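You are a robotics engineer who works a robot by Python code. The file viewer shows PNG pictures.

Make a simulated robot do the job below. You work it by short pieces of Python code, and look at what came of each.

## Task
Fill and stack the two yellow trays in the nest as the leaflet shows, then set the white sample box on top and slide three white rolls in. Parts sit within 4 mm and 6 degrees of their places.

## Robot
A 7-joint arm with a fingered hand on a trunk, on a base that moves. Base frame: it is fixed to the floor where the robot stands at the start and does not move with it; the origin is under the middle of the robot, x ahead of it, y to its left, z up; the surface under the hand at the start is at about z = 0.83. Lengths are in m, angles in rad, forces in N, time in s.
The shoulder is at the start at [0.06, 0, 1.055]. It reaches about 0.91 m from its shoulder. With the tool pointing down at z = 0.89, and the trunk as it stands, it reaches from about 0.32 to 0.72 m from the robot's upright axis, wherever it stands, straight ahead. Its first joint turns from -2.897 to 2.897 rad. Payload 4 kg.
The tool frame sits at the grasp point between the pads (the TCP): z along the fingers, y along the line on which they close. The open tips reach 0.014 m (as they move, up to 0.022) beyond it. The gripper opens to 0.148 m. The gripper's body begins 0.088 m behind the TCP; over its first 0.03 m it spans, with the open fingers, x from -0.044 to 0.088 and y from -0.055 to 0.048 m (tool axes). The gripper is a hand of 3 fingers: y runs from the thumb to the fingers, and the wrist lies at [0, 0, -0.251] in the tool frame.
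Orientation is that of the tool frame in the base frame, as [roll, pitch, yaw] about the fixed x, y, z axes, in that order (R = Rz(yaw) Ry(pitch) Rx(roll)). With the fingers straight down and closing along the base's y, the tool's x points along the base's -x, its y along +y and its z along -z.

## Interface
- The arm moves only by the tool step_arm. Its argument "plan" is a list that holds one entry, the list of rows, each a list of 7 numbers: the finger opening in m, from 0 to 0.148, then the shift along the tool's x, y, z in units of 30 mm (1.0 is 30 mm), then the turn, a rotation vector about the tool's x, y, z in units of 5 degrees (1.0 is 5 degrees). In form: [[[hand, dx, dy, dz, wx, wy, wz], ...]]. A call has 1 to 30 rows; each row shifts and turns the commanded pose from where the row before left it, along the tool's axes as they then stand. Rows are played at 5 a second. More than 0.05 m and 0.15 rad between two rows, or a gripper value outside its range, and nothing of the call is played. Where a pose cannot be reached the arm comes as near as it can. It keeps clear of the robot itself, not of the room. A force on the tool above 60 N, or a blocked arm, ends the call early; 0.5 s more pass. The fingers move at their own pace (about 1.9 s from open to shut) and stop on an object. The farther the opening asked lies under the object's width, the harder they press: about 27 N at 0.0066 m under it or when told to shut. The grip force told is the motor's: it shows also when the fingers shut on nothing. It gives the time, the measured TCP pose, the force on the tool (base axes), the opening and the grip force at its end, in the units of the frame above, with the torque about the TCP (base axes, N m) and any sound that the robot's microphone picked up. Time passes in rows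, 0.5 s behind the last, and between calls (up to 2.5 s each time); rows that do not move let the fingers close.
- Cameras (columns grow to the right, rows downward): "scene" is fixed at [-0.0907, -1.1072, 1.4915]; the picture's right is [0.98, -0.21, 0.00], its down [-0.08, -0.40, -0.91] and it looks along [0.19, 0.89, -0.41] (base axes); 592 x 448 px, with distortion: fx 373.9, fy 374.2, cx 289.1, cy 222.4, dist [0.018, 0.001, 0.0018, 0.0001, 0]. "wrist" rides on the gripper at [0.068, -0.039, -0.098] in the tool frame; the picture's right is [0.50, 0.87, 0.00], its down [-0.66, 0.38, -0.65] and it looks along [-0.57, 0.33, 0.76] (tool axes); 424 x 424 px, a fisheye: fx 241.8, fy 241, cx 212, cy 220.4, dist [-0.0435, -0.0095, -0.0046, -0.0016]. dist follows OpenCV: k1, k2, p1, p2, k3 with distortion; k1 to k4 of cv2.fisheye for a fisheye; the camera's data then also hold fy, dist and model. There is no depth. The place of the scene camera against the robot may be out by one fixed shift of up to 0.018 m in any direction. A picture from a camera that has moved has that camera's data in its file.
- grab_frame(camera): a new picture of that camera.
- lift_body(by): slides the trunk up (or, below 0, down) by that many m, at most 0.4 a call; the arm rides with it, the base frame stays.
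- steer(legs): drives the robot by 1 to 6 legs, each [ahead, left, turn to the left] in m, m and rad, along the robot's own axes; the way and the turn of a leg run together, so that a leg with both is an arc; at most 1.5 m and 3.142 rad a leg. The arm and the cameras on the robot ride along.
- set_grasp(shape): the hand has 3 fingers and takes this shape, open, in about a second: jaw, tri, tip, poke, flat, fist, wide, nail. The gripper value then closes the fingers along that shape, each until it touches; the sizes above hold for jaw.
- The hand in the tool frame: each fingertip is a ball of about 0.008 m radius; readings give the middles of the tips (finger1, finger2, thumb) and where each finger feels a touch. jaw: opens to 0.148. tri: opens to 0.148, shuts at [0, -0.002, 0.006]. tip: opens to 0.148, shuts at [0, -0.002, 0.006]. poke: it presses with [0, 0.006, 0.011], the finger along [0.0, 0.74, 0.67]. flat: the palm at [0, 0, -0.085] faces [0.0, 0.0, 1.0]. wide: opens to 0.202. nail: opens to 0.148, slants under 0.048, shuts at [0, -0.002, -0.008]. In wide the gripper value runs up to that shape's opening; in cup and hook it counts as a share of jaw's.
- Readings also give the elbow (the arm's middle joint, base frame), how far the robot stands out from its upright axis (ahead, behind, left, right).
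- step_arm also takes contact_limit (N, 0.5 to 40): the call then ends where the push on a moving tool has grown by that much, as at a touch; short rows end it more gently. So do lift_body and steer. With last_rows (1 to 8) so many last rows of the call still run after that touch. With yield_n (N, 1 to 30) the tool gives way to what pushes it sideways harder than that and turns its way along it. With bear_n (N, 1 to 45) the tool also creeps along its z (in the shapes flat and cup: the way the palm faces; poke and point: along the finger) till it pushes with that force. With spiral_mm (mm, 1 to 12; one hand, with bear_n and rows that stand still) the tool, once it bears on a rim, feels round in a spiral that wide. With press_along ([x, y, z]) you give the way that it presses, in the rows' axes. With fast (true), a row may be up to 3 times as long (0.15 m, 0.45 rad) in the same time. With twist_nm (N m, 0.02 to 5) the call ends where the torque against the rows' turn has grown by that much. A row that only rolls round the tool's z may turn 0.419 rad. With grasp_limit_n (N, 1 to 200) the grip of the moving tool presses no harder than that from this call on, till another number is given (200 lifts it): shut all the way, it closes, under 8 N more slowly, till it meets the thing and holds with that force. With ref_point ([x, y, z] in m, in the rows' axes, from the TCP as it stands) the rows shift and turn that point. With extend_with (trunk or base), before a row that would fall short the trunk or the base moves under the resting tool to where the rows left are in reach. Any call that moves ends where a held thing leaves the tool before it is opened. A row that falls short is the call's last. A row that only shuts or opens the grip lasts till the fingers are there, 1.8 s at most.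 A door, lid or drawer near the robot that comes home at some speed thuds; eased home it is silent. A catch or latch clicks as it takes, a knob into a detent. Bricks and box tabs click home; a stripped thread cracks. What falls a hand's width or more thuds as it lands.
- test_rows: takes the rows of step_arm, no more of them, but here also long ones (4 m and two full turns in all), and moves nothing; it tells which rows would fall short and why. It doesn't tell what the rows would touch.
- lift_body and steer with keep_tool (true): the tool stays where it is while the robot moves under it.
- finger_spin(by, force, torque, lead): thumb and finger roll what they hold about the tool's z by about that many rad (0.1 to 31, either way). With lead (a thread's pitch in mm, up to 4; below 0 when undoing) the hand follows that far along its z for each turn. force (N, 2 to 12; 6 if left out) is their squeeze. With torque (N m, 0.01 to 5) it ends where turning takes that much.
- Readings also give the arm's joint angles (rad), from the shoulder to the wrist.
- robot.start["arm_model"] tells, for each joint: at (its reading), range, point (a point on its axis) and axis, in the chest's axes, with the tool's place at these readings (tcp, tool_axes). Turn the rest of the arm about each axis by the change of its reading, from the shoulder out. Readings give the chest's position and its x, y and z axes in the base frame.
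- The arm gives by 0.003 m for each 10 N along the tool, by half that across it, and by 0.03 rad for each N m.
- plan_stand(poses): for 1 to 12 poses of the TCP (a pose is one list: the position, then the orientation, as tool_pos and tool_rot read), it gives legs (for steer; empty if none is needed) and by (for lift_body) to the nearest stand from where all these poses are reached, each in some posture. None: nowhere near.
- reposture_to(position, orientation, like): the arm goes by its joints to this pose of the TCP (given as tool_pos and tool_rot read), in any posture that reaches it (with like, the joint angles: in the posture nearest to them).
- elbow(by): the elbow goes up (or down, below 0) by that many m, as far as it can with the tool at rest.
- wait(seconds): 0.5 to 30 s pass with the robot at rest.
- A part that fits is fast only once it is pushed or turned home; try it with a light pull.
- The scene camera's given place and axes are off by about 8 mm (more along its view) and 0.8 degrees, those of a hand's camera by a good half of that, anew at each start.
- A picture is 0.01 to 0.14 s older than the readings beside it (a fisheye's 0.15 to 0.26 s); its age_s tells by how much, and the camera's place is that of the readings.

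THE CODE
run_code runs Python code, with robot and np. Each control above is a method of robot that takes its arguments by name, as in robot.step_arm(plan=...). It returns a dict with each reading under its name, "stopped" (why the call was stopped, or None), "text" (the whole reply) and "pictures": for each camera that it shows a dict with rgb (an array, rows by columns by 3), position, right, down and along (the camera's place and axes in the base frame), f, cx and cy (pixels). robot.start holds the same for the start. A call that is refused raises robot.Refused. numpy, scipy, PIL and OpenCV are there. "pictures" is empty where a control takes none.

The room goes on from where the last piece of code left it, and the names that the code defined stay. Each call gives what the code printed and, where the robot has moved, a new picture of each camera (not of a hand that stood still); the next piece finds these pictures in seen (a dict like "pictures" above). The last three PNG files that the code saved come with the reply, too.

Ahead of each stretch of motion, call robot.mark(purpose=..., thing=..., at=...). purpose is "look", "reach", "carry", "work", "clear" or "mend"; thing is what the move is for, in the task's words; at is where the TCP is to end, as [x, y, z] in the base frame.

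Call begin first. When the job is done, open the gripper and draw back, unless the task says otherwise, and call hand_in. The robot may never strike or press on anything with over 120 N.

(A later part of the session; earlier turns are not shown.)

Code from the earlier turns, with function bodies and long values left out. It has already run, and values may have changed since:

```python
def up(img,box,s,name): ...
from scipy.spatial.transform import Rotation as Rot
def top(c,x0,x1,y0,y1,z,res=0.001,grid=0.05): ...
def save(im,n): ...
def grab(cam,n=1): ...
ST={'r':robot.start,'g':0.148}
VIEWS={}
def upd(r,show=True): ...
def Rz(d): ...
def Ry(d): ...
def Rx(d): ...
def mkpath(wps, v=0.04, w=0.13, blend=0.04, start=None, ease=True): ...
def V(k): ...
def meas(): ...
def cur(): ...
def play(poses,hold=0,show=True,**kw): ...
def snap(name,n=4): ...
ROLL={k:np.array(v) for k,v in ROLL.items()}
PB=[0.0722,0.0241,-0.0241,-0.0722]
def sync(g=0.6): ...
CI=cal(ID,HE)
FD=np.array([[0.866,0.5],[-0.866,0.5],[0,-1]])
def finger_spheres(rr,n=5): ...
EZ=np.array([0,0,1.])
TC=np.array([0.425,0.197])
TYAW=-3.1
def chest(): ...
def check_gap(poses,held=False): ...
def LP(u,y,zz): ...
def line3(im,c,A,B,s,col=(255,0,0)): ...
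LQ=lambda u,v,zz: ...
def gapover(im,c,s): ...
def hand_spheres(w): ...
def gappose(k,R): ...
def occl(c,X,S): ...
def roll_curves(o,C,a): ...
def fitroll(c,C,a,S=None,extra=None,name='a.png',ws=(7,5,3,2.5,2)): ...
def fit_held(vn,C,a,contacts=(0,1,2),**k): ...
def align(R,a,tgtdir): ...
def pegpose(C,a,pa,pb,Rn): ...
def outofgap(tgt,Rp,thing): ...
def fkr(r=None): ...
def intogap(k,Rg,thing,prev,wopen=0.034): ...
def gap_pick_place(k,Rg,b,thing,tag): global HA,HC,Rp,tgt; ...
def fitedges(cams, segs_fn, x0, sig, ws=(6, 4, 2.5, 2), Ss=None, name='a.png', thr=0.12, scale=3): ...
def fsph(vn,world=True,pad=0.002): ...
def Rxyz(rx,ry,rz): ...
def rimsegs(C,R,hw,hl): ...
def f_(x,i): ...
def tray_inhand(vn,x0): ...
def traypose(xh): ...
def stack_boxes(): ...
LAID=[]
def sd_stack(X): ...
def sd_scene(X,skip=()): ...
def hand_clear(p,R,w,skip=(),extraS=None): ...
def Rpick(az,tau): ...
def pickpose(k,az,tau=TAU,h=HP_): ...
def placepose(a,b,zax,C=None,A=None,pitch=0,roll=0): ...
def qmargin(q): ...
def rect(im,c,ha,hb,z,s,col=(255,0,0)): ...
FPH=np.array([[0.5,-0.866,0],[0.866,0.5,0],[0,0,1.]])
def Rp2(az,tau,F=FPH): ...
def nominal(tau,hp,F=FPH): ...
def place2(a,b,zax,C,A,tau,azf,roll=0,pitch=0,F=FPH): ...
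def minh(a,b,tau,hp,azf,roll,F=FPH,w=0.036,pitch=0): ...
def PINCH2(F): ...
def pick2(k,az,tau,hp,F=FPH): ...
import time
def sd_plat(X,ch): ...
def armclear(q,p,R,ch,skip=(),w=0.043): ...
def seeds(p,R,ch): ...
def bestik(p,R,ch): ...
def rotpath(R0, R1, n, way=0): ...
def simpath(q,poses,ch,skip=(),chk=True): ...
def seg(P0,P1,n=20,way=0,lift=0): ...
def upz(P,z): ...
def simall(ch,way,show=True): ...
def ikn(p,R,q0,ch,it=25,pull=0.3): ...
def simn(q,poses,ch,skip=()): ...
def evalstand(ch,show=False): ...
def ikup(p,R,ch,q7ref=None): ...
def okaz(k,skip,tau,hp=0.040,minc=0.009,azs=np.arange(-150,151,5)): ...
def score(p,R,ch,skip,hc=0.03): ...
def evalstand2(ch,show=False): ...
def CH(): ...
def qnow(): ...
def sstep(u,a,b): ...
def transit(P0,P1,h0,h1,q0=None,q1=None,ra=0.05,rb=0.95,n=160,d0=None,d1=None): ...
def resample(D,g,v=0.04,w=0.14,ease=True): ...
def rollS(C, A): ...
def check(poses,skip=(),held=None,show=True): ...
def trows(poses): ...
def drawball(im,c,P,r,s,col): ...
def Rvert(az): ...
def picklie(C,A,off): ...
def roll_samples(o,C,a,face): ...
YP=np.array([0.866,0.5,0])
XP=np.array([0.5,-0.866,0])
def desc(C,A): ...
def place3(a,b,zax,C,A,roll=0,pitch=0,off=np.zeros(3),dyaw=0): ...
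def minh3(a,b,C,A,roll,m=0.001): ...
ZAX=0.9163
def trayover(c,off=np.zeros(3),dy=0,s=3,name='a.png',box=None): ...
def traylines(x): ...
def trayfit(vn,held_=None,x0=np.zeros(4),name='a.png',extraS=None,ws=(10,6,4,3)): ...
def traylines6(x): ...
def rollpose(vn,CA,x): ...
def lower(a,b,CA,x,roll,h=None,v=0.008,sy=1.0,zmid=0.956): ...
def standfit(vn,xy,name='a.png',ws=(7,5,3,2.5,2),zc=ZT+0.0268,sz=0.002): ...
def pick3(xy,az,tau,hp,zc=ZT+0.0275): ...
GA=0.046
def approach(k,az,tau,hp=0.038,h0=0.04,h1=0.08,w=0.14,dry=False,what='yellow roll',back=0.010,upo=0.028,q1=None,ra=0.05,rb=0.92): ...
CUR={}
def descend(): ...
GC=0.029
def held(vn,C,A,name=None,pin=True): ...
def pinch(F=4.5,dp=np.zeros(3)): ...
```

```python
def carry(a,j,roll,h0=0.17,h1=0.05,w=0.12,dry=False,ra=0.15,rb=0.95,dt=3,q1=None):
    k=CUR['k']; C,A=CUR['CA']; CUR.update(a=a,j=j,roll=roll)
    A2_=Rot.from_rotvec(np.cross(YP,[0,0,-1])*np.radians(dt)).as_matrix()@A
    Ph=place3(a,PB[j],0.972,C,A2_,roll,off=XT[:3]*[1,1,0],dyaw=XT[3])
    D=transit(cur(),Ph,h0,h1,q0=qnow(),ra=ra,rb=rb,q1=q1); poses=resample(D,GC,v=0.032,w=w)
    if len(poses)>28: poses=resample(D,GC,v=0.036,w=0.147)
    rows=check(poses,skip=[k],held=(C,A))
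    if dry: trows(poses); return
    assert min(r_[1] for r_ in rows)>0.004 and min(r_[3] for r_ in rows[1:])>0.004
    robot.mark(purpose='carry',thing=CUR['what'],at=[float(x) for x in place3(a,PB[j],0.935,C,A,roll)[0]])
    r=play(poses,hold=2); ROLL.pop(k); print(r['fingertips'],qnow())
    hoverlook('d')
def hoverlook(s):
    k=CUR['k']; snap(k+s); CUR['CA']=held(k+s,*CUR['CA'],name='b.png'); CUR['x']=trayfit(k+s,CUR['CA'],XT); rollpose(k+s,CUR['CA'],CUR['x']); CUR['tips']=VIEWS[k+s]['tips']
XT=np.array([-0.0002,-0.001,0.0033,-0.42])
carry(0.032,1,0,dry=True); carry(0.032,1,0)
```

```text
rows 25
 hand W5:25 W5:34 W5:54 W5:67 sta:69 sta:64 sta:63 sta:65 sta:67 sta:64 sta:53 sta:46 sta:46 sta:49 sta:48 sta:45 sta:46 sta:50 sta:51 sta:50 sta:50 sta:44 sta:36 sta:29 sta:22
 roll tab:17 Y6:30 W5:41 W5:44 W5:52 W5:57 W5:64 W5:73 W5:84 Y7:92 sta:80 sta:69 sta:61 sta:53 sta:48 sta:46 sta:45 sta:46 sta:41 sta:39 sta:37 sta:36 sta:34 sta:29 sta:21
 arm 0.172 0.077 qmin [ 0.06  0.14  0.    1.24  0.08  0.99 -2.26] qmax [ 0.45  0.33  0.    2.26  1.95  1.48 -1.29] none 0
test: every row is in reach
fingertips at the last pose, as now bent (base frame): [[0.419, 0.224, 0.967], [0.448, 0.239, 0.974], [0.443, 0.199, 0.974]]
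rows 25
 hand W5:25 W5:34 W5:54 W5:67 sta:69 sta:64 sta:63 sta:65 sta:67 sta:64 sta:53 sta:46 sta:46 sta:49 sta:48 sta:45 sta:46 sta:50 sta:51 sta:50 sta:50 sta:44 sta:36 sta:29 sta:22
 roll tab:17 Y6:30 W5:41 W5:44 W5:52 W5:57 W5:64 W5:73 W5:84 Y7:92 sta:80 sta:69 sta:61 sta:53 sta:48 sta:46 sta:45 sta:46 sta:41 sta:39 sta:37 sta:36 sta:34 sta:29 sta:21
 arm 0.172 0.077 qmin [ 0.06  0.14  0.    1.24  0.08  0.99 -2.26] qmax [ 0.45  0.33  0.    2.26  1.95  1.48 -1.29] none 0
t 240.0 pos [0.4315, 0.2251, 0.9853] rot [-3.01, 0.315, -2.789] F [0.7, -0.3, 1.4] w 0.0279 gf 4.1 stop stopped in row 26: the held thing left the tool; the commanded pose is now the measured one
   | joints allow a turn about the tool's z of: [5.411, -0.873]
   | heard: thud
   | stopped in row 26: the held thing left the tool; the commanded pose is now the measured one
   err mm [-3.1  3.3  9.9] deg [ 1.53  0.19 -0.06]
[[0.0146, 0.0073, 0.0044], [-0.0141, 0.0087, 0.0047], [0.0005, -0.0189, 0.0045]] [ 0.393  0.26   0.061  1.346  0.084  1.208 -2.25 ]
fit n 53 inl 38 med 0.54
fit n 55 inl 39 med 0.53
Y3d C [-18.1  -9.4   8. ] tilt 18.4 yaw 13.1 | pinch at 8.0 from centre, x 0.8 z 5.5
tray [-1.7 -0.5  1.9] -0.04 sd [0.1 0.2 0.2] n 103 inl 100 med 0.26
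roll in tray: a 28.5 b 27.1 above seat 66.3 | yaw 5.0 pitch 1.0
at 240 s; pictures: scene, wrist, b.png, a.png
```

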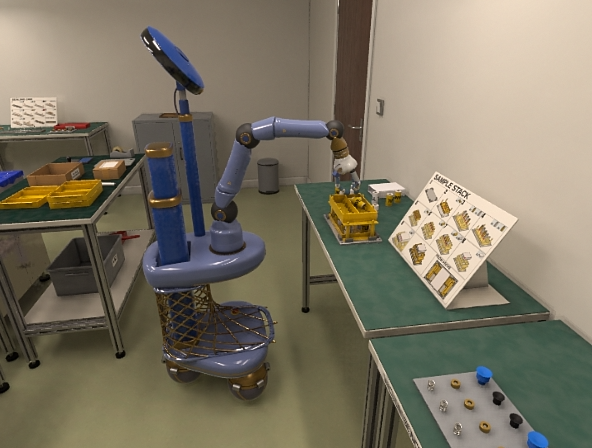

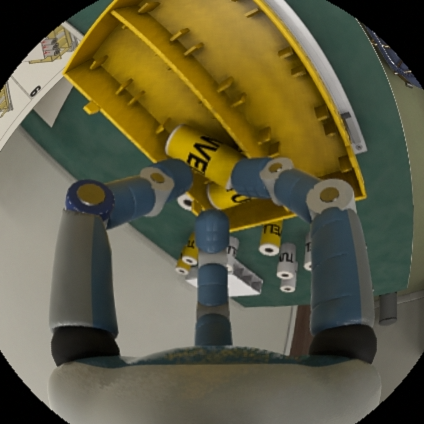

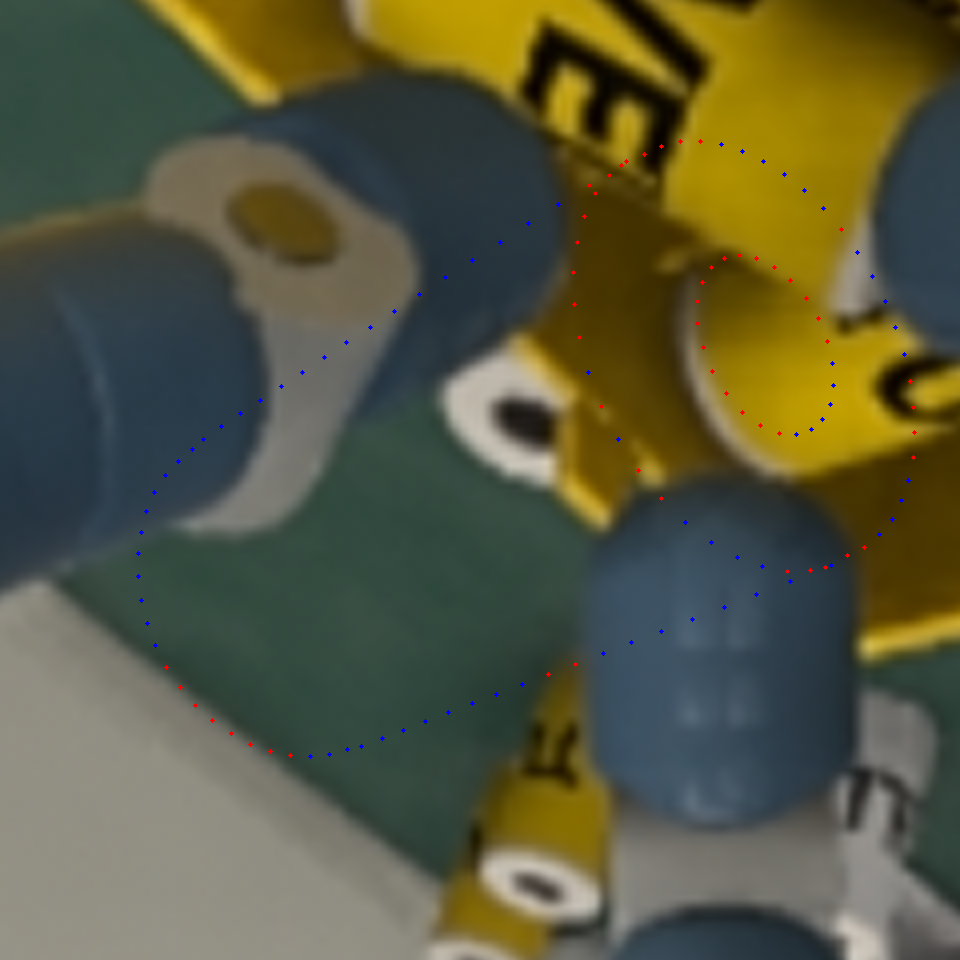

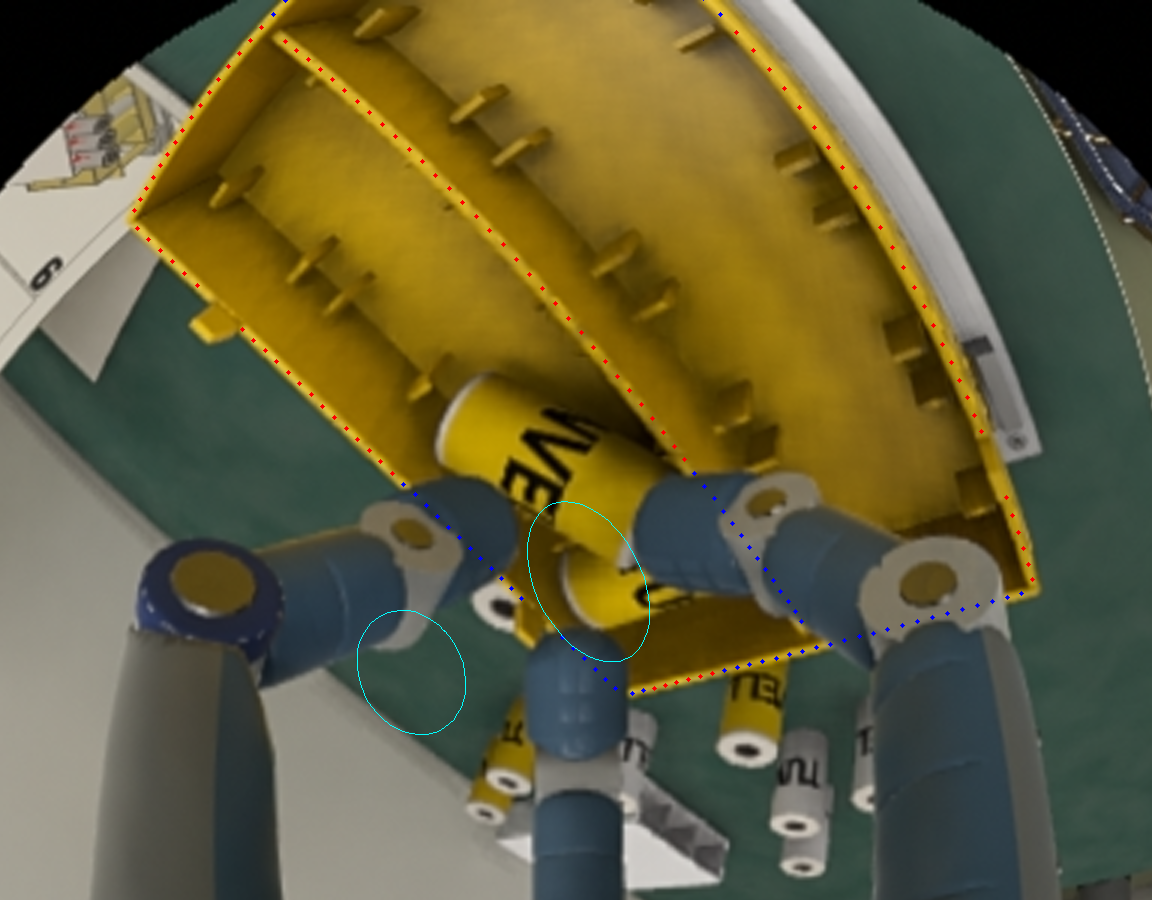

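```python
r=upd(robot.wait(seconds=0.8)); ST['cmd']=meas(); c=snap('Y3e'); up(np.clip(c['rgb']*1.2,0,255).astype(np.uint8),(130,90,310,250),6,'b.png')
s=grab('scene',8); up(s['rgb'],(320,180,390,230),14,'c.png')
save(top(c,0.38,0.52,0.14,0.32,0.935,res=0.0002,grid=0.02),'a.png')
```

```text
t 240.8 pos [0.4316, 0.2252, 0.9849] rot [-3.01, 0.315, -2.789] F [0.4, -0.3, 0.0] w 0.0289 gf 0.0 stop None
   | mean force: [0.25, 0.09, -0.15]
at 241 s; pictures: scene, wrist, b.png, c.png, a.png
```

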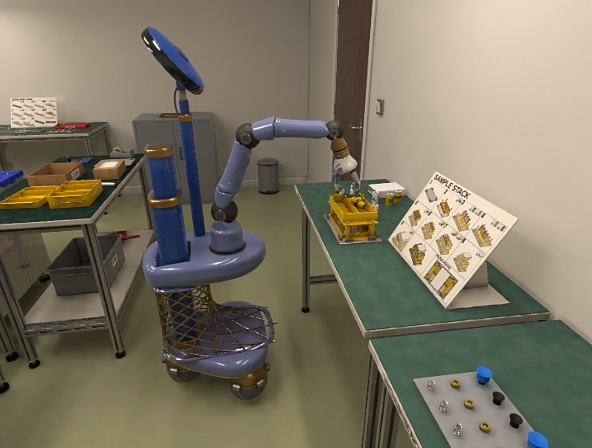

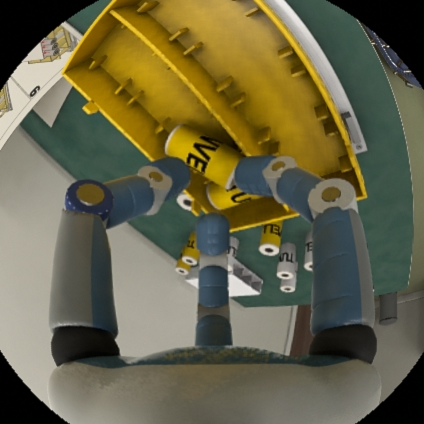

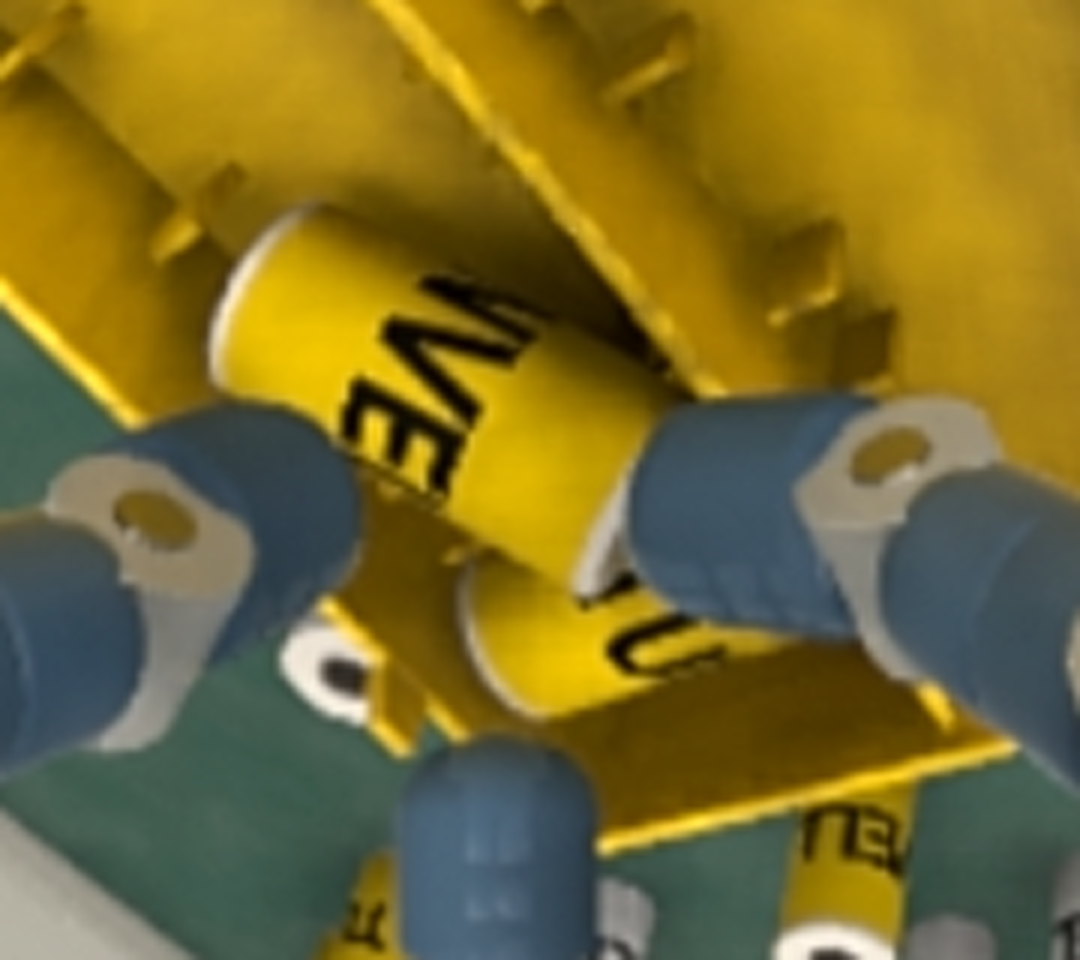

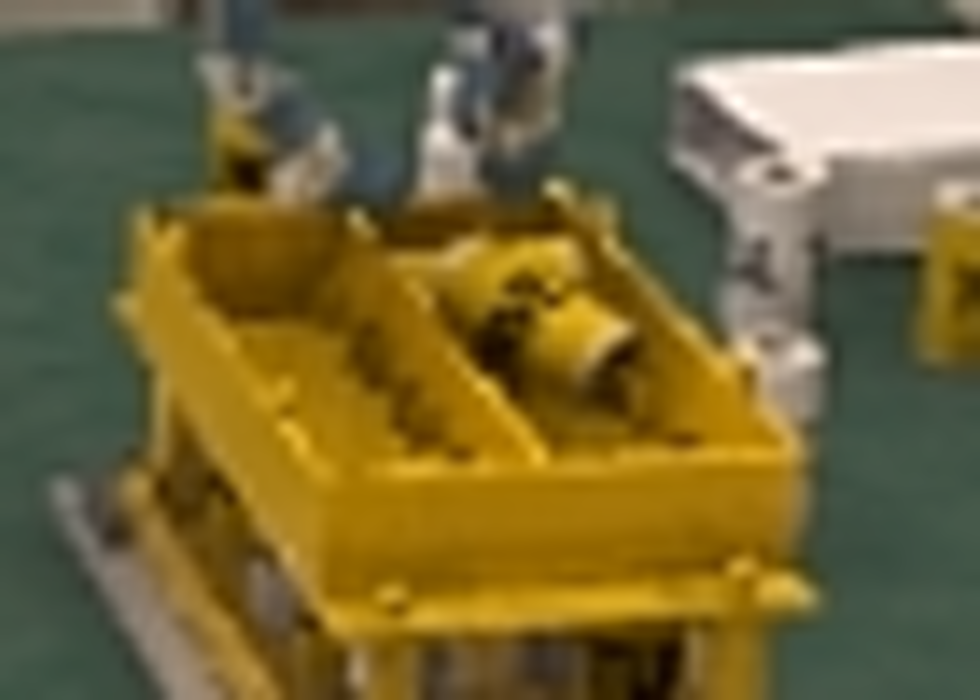

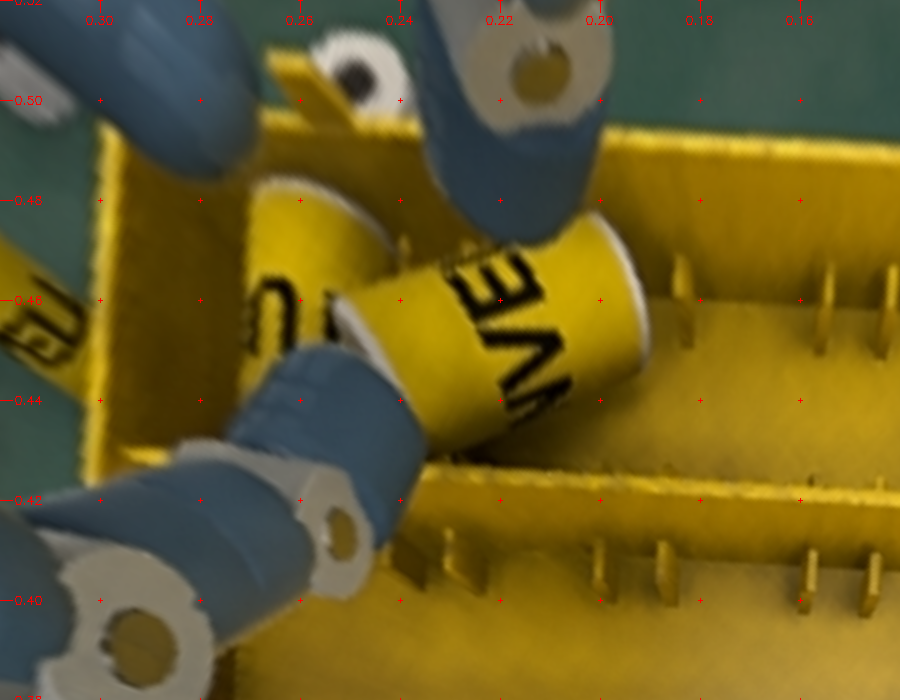

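```python
c=V('Y3e'); x3=trayfit('Y3e',None,XT,name=None,extraS=np.array([[0.455,0.22,0.935,0.03]]))
for C0_,A0_ in(([0.455,0.219,0.936],[-0.4,0.9,0.15]),([0.456,0.219,0.932],[-0.36,0.9,0.3])):
    C3,A3=fitroll(c,C0_,A0_,fsph('Y3e'),None,name='a.png',ws=(7,6,5,4,3,2.5))
    C3,A3=fitroll(c,C3,A3,fsph('Y3e'),None,name='a.png',ws=(4,3,2.5,2))
    M=Rz(TYAW+x3[3]); q=M.T@(C3-np.r_[TC,0]-x3[:3]); a=M.T@A3
    print(C3,A3,'in tray',np.round(q,4),np.round(a,3),'yaw',np.degrees(np.arctan2(a[1],a[0])),'pitch',np.degrees(np.arcsin(a[2])))
```

```text
tray [-1.8 -1.   2.1] -0.01 sd [0.1 0.2 0.2] n 102 inl 99 med 0.27
fit n 82 inl 63 med 0.3
fit n 83 inl 72 med 0.25
[0.4592 0.2226 0.9261] [-0.5651  0.7727  0.2891] in tray [0.0345 0.0285 0.9239] [-0.606  0.741  0.289] yaw 129.28408503646136 pitch 16.80390483316903
fit n 84 inl 65 med 0.29
fit n 83 inl 70 med 0.26
[0.4591 0.2226 0.9261] [-0.5603  0.7767  0.2876] in tray [0.0344 0.0284 0.9239] [-0.602  0.745  0.288] yaw 128.91134292065612 pitch 16.716436226108
at 241 s; pictures: a.png
```

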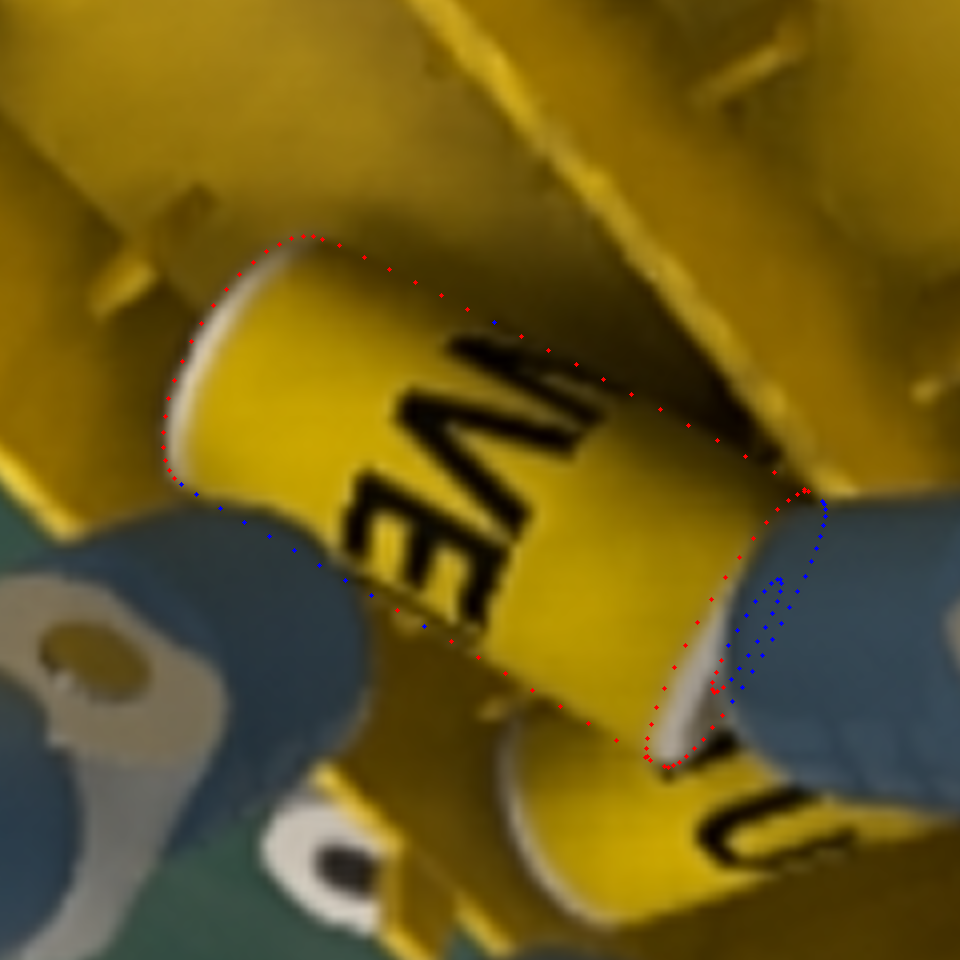

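```python
FINS=[((sa*ac,b+sb*0.0172,0.911),(0.0055,0.0007,0.009)) for b in PB for sb in(1,-1) for sa in(1,-1) for ac in(0.0066,0.0573)]
def sd_tray(Q):  # Q in stack coords
    bx=stack_boxes()+FINS; cc=np.array([b[0] for b in bx]); hh=np.array([b[1] for b in bx])
    e=np.abs(Q[:,None]-cc)-hh; d=(np.linalg.norm(np.maximum(e,0),axis=-1)+np.minimum(e.max(-1),0)).min(1)
    for a,b in LAID:
        e=np.stack([np.hypot(Q[:,1]-b,Q[:,2]-ZAX)-0.0143,np.abs(Q[:,0]-a)-0.028],-1); d=np.minimum(d,np.linalg.norm(np.maximum(e,0),axis=-1)+np.minimum(e.max(-1),0))
    return d
def sd_roll(X,C,A):
    t=(X-C)@A; e=np.stack([np.linalg.norm(X-C-np.outer(t,A),axis=1)-0.0143,np.abs(t)-0.028],-1); return np.linalg.norm(np.maximum(e,0),axis=-1)+np.minimum(e.max(-1),0)
Q3=np.array([0.0335,0.028,0.9245]); U3=np.array([-0.604,0.743,0.288])
H=np.vstack([finger_spheres([0.0275]*3,5),hand_spheres(0.04)[30:]]); out=[]
n_=np.cross(EZ,U3); n_/=np.linalg.norm(n_); up_=np.cross(U3,n_)
for sg in(1,-1):
  for t in np.arange(-0.012,0.0241,0.003):
    for tl in range(-60,61,10):
      for rl in range(-50,51,10):
        Yp=sg*U3; Zp=-up_; Xp=np.cross(Yp,Zp); R=np.c_[Xp,Yp,Zp]
        R=Rot.from_rotvec(U3*np.radians(rl)).as_matrix()@R@Rx(tl)@FPH
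        p=Q3+U3*t-R@(-0.0135*YP+[0,0,0.005]); X=p+H[:,:3]@R.T
        d=(sd_tray(X)-H[:,3]).min(); d2=(sd_roll(X[:16],Q3,U3)-H[:16,3]).min()
        out.append((min(d,d2),d,d2,sg,t,tl,rl))
for o in sorted(out,reverse=True)[:25]: print(np.round(o,4))
```

```text
[ -0.0029  -0.0029   0.0165   1.       0.009  -10.     -10.    ]
[ -0.003  -0.003   0.014   1.      0.006   0.    -10.   ]
[-0.0038 -0.0038  0.02    1.      0.012   0.      0.    ]
[-0.004 -0.004  0.017  1.     0.009  0.     0.   ]
[ -0.0042  -0.0042   0.017    1.       0.009    0.     -10.    ]
[ -0.0046  -0.0046   0.0176   1.       0.012  -20.     -10.    ]
[ -0.0047  -0.0047   0.0195   1.       0.012  -10.       0.    ]
[ -0.0047  -0.0047   0.0195   1.       0.012  -10.     -10.    ]
[ -0.0047  -0.0047   0.0146   1.       0.009  -20.     -10.    ]
[ -0.0047  -0.0047   0.0135   1.       0.006  -10.     -10.    ]
[-0.0048 -0.0048  0.018   1.      0.015  30.     10.    ]
[-0.005 -0.005  0.02   1.     0.015 20.    10.   ]
[ -0.0051  -0.0051   0.011    1.       0.003    0.     -10.    ]
[ -0.0054  -0.0054   0.0156   1.       0.012  -30.     -10.    ]
[ -0.0055  -0.0055   0.0055  -1.       0.003  -40.      10.    ]
[ -0.0056  -0.0056   0.0022  -1.       0.003  -30.       0.    ]
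[ -0.0056  -0.0056   0.0066  -1.      -0.     -40.      10.    ]
[ -0.0056  -0.0056  -0.0013  -1.       0.009  -30.      10.    ]
[ -0.0056  -0.0056   0.0049  -1.       0.006  -40.      10.    ]
[-0.0056 -0.0056  0.02    1.      0.012   0.     10.    ]
[-0.0056 -0.0056  0.023   1.      0.015   0.      0.    ]
[-0.0058 -0.0058  0.0152  1.      0.012  30.     10.    ]
[ -0.0058  -0.0058   0.02     1.       0.012    0.     -10.    ]
[ -0.0058  -0.0058   0.0146   1.       0.009  -20.     -20.    ]
[ -0.0058  -0.0058   0.0225   1.       0.015  -10.       0.    ]
at 241 s; pictures: none, as the robot has not moved
```

```python
out=[]; t0=time.time()
for sk in(10,15,20,25,30):
  r_=(0.0143+0.0072+0.0015)/np.cos(np.radians(sk))/0.866
  H=np.vstack([finger_spheres([r_]*3,4),hand_spheres(0.04)[30:]]); nf=13
  for sg in(1,-1):
    for t in np.arange(-0.006,0.0151,0.003):
      for tl in range(-60,41,10):
        for rl in range(-30,31,10):
            Yp=sg*U3; Zp=-up_; Xp=np.cross(Yp,Zp); R=np.c_[Xp,Yp,Zp]
            R=Rot.from_rotvec(U3*np.radians(rl)).as_matrix()@Rot.from_rotvec(up_*np.radians(sk)).as_matrix()@R@Rx(tl)@FPH
            p=Q3+U3*t-R@(-(r_/2+0.0005)*YP+[0,0,0.0055]); X=p+H[:,:3]@R.T
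            d=(sd_tray(X)-H[:,3]).min(); d2=(sd_roll(X[:nf],Q3,U3)-H[:nf,3]).min()
            out.append((min(d,d2-0.004),d,d2,sk,sg,t,tl,rl,R[0,2],R[1,2]))
out=np.array(out); print(time.time()-t0)
for sk in(10,15,20,25,30):
  for sg in(1,-1):
    o=out[(out[:,3]==sk)&(out[:,4]==sg)]; o=o[np.argsort(-o[:,0])][:3]
    for x in o: print('clear %.1f tray %.1f free %.1f | skew %d sg %d t %.0f tilt %d roll %d z(%.2f,%.2f)'%(x[0]*1000,x[1]*1000,x[2]*1000,x[3],x[4],x[5]*1000,x[6],x[7],x[8],x[9]))
```

```text
6.337961912155151
clear -1.4 tray -1.4 free 18.7 | skew 10 sg 1 t 12 tilt -10 roll -10 z(-0.17,0.43)
clear -1.9 tray -1.9 free 19.3 | skew 10 sg 1 t 12 tilt 0 roll -10 z(-0.04,0.33)
clear -2.2 tray -2.2 free 16.9 | skew 10 sg 1 t 12 tilt -20 roll -10 z(-0.29,0.53)
clear -3.5 tray -3.5 free 7.9 | skew 10 sg -1 t -3 tilt -20 roll 10 z(-0.05,-0.11)
clear -3.6 tray -3.6 free 7.2 | skew 10 sg -1 t -3 tilt -30 roll 10 z(0.09,-0.21)
clear -3.8 tray -3.8 free 11.5 | skew 10 sg -1 t -3 tilt -50 roll 10 z(0.35,-0.40)
clear -1.3 tray -1.3 free 21.6 | skew 15 sg 1 t 15 tilt -10 roll -10 z(-0.18,0.42)
clear -1.5 tray -1.5 free 20.0 | skew 15 sg 1 t 15 tilt -20 roll -10 z(-0.31,0.50)
clear -1.6 tray -1.6 free 18.4 | skew 15 sg 1 t 12 tilt 10 roll -10 z(0.09,0.23)
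clear -1.6 tray -1.6 free 13.2 | skew 15 sg -1 t -6 tilt 0 roll -10 z(-0.04,0.33)
clear -2.4 tray -2.4 free 12.4 | skew 15 sg -1 t -6 tilt 10 roll -10 z(-0.18,0.42)
clear -2.6 tray -2.6 free 13.2 | skew 15 sg -1 t -6 tilt 0 roll 0 z(-0.18,0.22)
clear -0.8 tray -0.8 free 3.9 | skew 20 sg 1 t -3 tilt -20 roll -20 z(-0.20,0.58)
clear -1.4 tray -1.4 free 6.8 | skew 20 sg 1 t 0 tilt -10 roll -20 z(-0.05,0.51)
clear -1.5 tray -1.5 free 6.5 | skew 20 sg 1 t 0 tilt -20 roll -20 z(-0.20,0.58)
clear 0.1 tray 0.1 free 12.6 | skew 20 sg -1 t -6 tilt 10 roll -10 z(-0.19,0.41)
clear -0.4 tray -0.4 free 13.1 | skew 20 sg -1 t -6 tilt 0 roll -10 z(-0.04,0.33)
clear -0.7 tray -0.7 free 13.1 | skew 20 sg -1 t -6 tilt 0 roll 0 z(-0.18,0.22)
clear 0.6 tray 0.6 free 8.0 | skew 25 sg 1 t 0 tilt -10 roll -10 z(-0.20,0.40)
clear 0.4 tray 0.4 free 8.0 | skew 25 sg 1 t 0 tilt -10 roll -20 z(-0.06,0.50)
clear 0.3 tray 0.3 free 8.2 | skew 25 sg 1 t 0 tilt -20 roll -20 z(-0.21,0.56)
clear 1.4 tray 1.4 free 13.2 | skew 25 sg -1 t -6 tilt 20 roll -10 z(-0.34,0.46)
clear 1.0 tray 1.0 free 13.5 | skew 25 sg -1 t -6 tilt 10 roll -10 z(-0.20,0.40)
clear 0.3 tray 0.3 free 10.7 | skew 25 sg -1 t -3 tilt 10 roll -10 z(-0.20,0.40)
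clear 1.3 tray 1.3 free 8.0 | skew 30 sg 1 t -3 tilt -10 roll -10 z(-0.20,0.39)
clear 1.1 tray 1.1 free 7.8 | skew 30 sg 1 t -3 tilt 0 roll -10 z(-0.04,0.33)
clear 1.1 tray 1.1 free 10.2 | skew 30 sg 1 t 0 tilt 0 roll -10 z(-0.04,0.33)
clear 3.4 tray 3.4 free 15.3 | skew 30 sg -1 t -6 tilt 20 roll -10 z(-0.36,0.43)
clear 2.6 tray 2.6 free 15.3 | skew 30 sg -1 t -6 tilt 10 roll -10 z(-0.20,0.39)
clear 2.0 tray 2.0 free 13.1 | skew 30 sg -1 t -3 tilt 20 roll -10 z(-0.36,0.43)
at 241 s; pictures: none, as the robot has not moved
```

```python
WF=0.046; rF=WF/2+0.008
def fork(mid,az,dz,tilt):
    # finger1 = left pusher, thumb = right pusher, finger2 free; az: direction right->left pusher (stack coords)
    e=Rz(az)[:,0]; s=dz/(2*0.866*rF); e=e*np.sqrt(1-s*s)+EZ*s
    f=np.cross(e,EZ); f/=np.linalg.norm(f); u=np.cross(f,e)
    t_=np.radians(tilt); yf=f*np.cos(t_)+u*np.sin(t_); zf=f*np.sin(t_)-u*np.cos(t_)
    et=np.array([0.5,0.866,0]); yt=np.array([-0.866,0.5,0])
    R=np.c_[e,yf,zf]@np.array([et,yt,[0,0,1]]); assert np.linalg.det(R)>0.99
    return np.array(mid)-R@(-rF/2*yt+[0,0,0.006]),R
def toW(P,x): 
    M=Rz(TYAW+x[3]); return np.r_[TC,0]+x[:3]+M@P[0],M@P[1]
KEY=[((0.0335,0.028,0.9285),62,0.012),((0.0335,0.028,0.9285),76,0.012),((0.0325,0.029,0.9305),92,0.015),((0.032,0.028,0.931),107,0.010),((0.032,0.0255,0.9315),120,0.003),((0.032,0.0245,0.9315),130,0.002)]
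Hf=np.vstack([finger_spheres([rF]*3,5),hand_spheres(0.04)[30:]])
for tilt in(15,20,25,30):
    s='tilt %d '%tilt
    for mid,az,dz in KEY:
        p,R=fork(mid,az,dz,tilt); X=p+Hf[:,:3]@R.T; d=sd_tray(X)-Hf[:,3]; s+=' | %.1f %.1f %.1f'%(d[:16].min()*1000,d[16:32].min()*1000,d[32:48].min()*1000)
    print(s)
for mid,az,dz in KEY:
    p,R=fork(mid,az,dz,20); X=p+Hf[:,:3]@R.T; d=sd_roll(X,Q3,U3)-Hf[:,3]; tips=p+np.c_[FD*rF,np.full(3,0.006)]@R.T
    print(np.round(tips*1000).tolist(),'to roll %.1f %.1f'%(d[:16].min()*1000,d[32:48].min()*1000),ikup(*toW((p,R),x3),CH()).round(2))
```

```text
tilt 15  | 1.9 1.8 -2.2 | 0.5 6.5 3.0 | 2.9 8.2 9.1 | 2.3 6.6 5.8 | 3.7 2.8 3.1 | -0.3 -4.3 2.7
tilt 20  | 1.8 2.5 -3.3 | 0.3 6.6 1.7 | 2.8 8.8 8.3 | 2.2 7.9 5.7 | 3.2 3.4 3.0 | -0.7 -3.6 2.6
tilt 25  | 1.6 4.5 -4.7 | 0.2 7.6 -0.3 | 2.6 10.0 6.2 | 2.0 9.7 5.7 | 2.4 5.0 2.9 | -1.1 -0.5 2.4
tilt 30  | 1.5 7.2 -6.1 | 0.1 9.3 -2.4 | 2.5 11.6 3.1 | 1.8 11.9 5.6 | 1.6 7.5 2.7 | -1.4 3.4 2.2
[[46.0, 51.0, 935.0], [70.0, 4.0, 944.0], [21.0, 5.0, 922.0]] to roll 4.0 4.5 [ 0.36  0.33  0.    1.41  0.17  1.03 -0.88]
[[40.0, 53.0, 935.0], [75.0, 14.0, 944.0], [27.0, 3.0, 922.0]] to roll -0.7 1.4 [ 0.4   0.37  0.    1.35  0.28  1.11 -1.19]
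[[32.0, 55.0, 938.0], [76.0, 26.0, 946.0], [33.0, 3.0, 923.0]] to roll -6.2 -4.0 [ 0.45  0.45  0.    1.23  0.41  1.27 -1.52]
[[24.0, 53.0, 936.0], [75.0, 38.0, 947.0], [40.0, 3.0, 926.0]] to roll -5.6 -7.3 [ 0.44  0.49  0.    1.15  0.37  1.35 -1.75]
[[19.0, 49.0, 933.0], [70.0, 47.0, 947.0], [45.0, 2.0, 930.0]] to roll -6.7 -7.1 [ 0.41  0.47  0.    1.16  0.31  1.33 -1.96]
[[15.0, 45.0, 933.0], [66.0, 52.0, 947.0], [49.0, 4.0, 930.0]] to roll -7.6 -7.6 [ 0.42  0.5   0.    1.11  0.33  1.39 -2.14]
at 241 s; pictures: none, as the robot has not moved
```

```python
P0=toW(fork((0.0345,0.028,0.929),66,0.012,17),x3); Ph=(P0[0]+[0,0,0.034],P0[1])
robot.mark(purpose='mend',thing='askew yellow roll in the upper tray',at=[float(x) for x in P0[0]])
poses=resample(transit(cur(),Ph,0.0,0.012,q0=qnow(),ra=0.0,rb=0.9),WF); check(poses)
r=play(poses,hold=2); c=snap('Y3f')
x4=trayfit('Y3f',None,x3,name='b.png',extraS=np.array([[*C3,0.032]]))
C4,A4=fitroll(c,C3+x4[:3]-x3[:3],A3,fsph('Y3f'),None,name='a.png',ws=(6,5,4,3,2.5,2))
def intray(C,A,x):
    M=Rz(TYAW+x[3]); q=M.T@(C-np.r_[TC,0]-x[:3]); a=M.T@A
    print('in tray',np.round(q*1000,1),'yaw %.1f pitch %.1f'%(np.degrees(np.arctan2(a[1],a[0])),np.degrees(np.arcsin(a[2])))); return q,a
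Q4,U4=intray(C4,A4,x4)
```

```text
rows 12
 hand sta:33 sta:31 sta:30 sta:29 sta:29 sta:30 sta:32 sta:30 sta:28 sta:26 sta:24 sta:21
 arm 0.206 0.231 qmin [ 0.34  0.26  0.    1.2   0.11  1.21 -2.19] qmax [ 0.38  0.39  0.    1.35  0.2   1.25 -0.95] none 0
t 243.6 pos [0.4722, 0.2141, 0.9739] rot [2.794, 0.127, 2.082] F [-1.1, 0.2, 0.0] w 0.0465 gf 0.0 stop None
   | mean force: [0.2, -0.03, 0.2]
   | joints allow a turn about the tool's z of: [4.189, -2.094]
   err mm [ 2.4 -0.  -1.2] deg [ 0.47  0.16 -0.3 ]
tray [0.6 0.4 1.5] -0.48 sd [0.1 0.1 0.2] n 105 inl 97 med 0.25
fit n 118 inl 110 med 0.25
in tray [ 32.   29.2 925.8] yaw 128.4 pitch 16.5
at 244 s; pictures: scene, wrist, b.png, a.png
```

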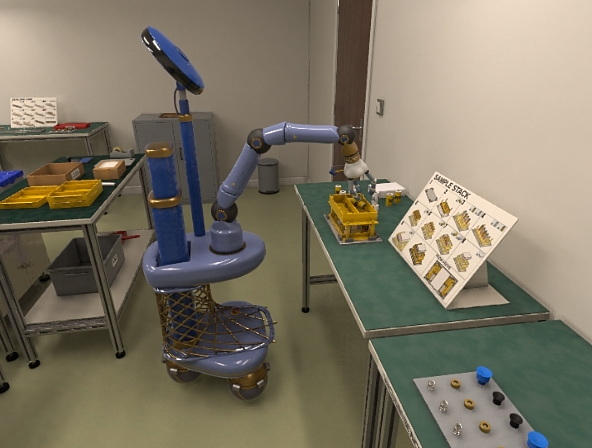

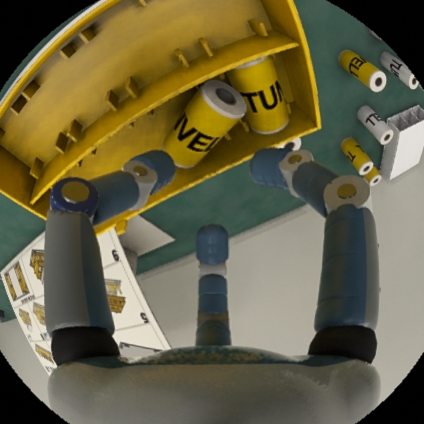

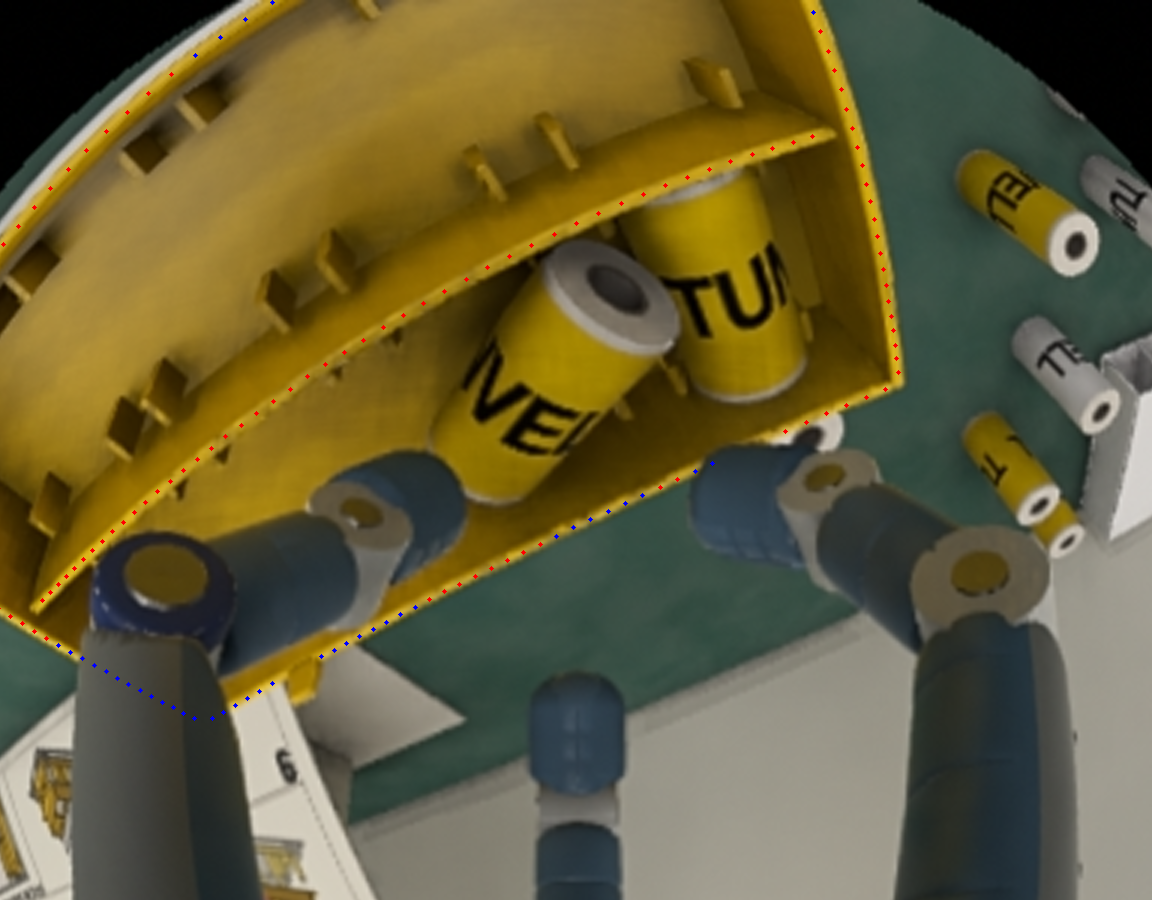

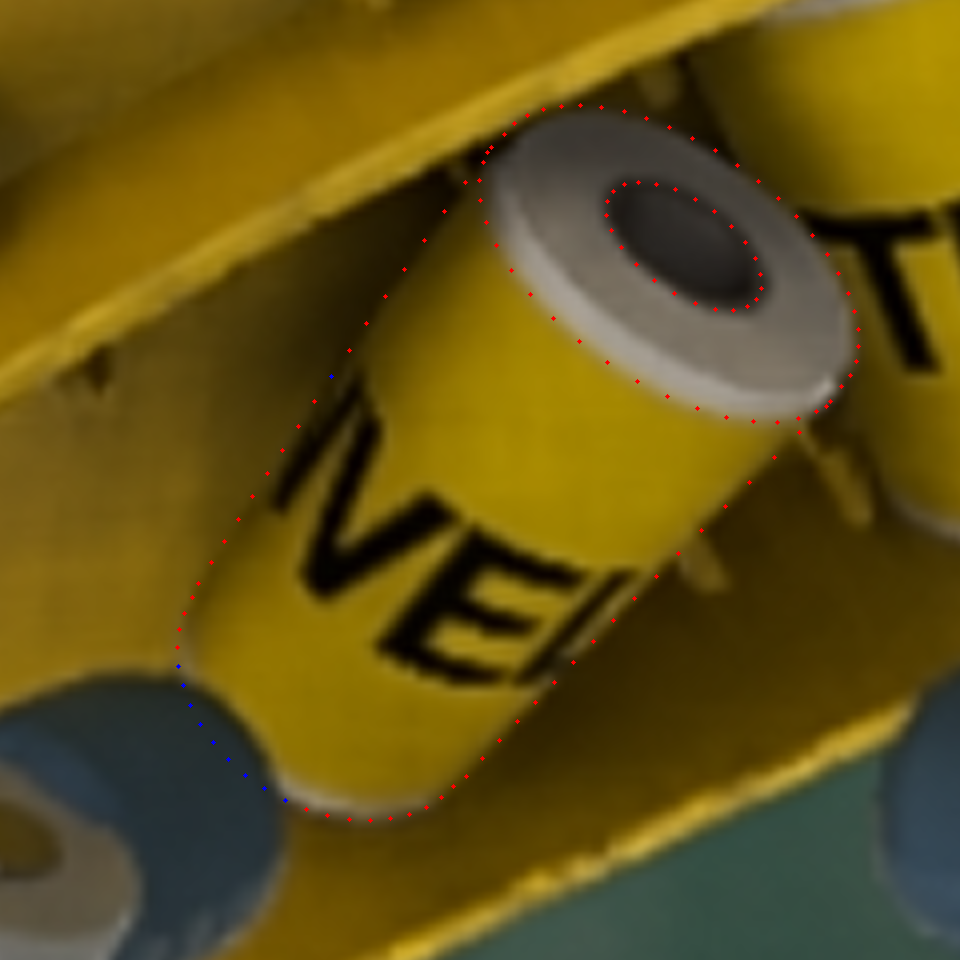

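```python
sync(0.9)
K=lambda mid,az,dz,tilt=17:(*toW(fork(mid,az,dz,tilt),x4),WF)
P0=K((0.0335,0.029,0.929),66,0.012)
ps=mkpath([(P0[0]+[0,0,0.02],P0[1],WF),P0],v=0.008,blend=0.005,ease=False)
ps+=mkpath([K((0.033,0.029,0.929),77,0.012),K((0.0325,0.0295,0.931),94,0.015)],v=0.004,w=0.05,blend=0,start=ps[-1])
r=play(ps,hold=2,contact_limit=7); print(r['fingertips'],r['ft_torque'])
def looktray(vn,Cq,Uq,x):
    c=snap(vn); M=Rz(TYAW+x[3]); Cw_=np.r_[TC,0]+x[:3]+M@Cq
    x_=trayfit(vn,None,x,name=None,extraS=np.array([[*Cw_,0.03]]))
    up(np.clip(c['rgb']*1.2,0,255).astype(np.uint8),(90,70,340,280),4,'b.png')
    C,A=fitroll(c,Cw_+x_[:3]-x[:3],M@Uq,fsph(vn),None,name='a.png',ws=(9,7,6,5,4,3,2.5,2)); return (*intray(C,A,x_),x_)
Q5,U5,x5=looktray('Y3g',np.array([0.032,0.029,0.926]),Rz(143)@Ry(-18)[:,0],x4)
```

```text
t 248.2 pos [0.4724, 0.2217, 0.9433] rot [2.747, 0.109, 2.562] F [0.6, -0.4, 0.6] w 0.0467 gf 0.1 stop None
   | mean force: [0.06, -0.55, 0.54]
   | touch: [[0.0289, 0.01, 0.0062], -, [0.0001, -0.0274, 0.0101]]
   | joints allow a turn about the tool's z of: [4.712, -1.571]
   err mm [-0.6 -0.3  0.9] deg [-0.17 -0.26  0.  ]
[[0.0268, 0.0159, 0.0059], [-0.0269, 0.0154, 0.006], [-0.0008, -0.0317, 0.0058]] [0.0, 0.03, -0.06]
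tray [-0.4 -1.   1.6] -0.09 sd [0.2 0.3 0.2] n 75 inl 72 med 0.01
fit n 102 inl 88 med 0.26
in tray [ 30.6  30.9 926.5] yaw 143.9 pitch 20.6
at 248 s; pictures: scene, wrist, b.png, a.png
```

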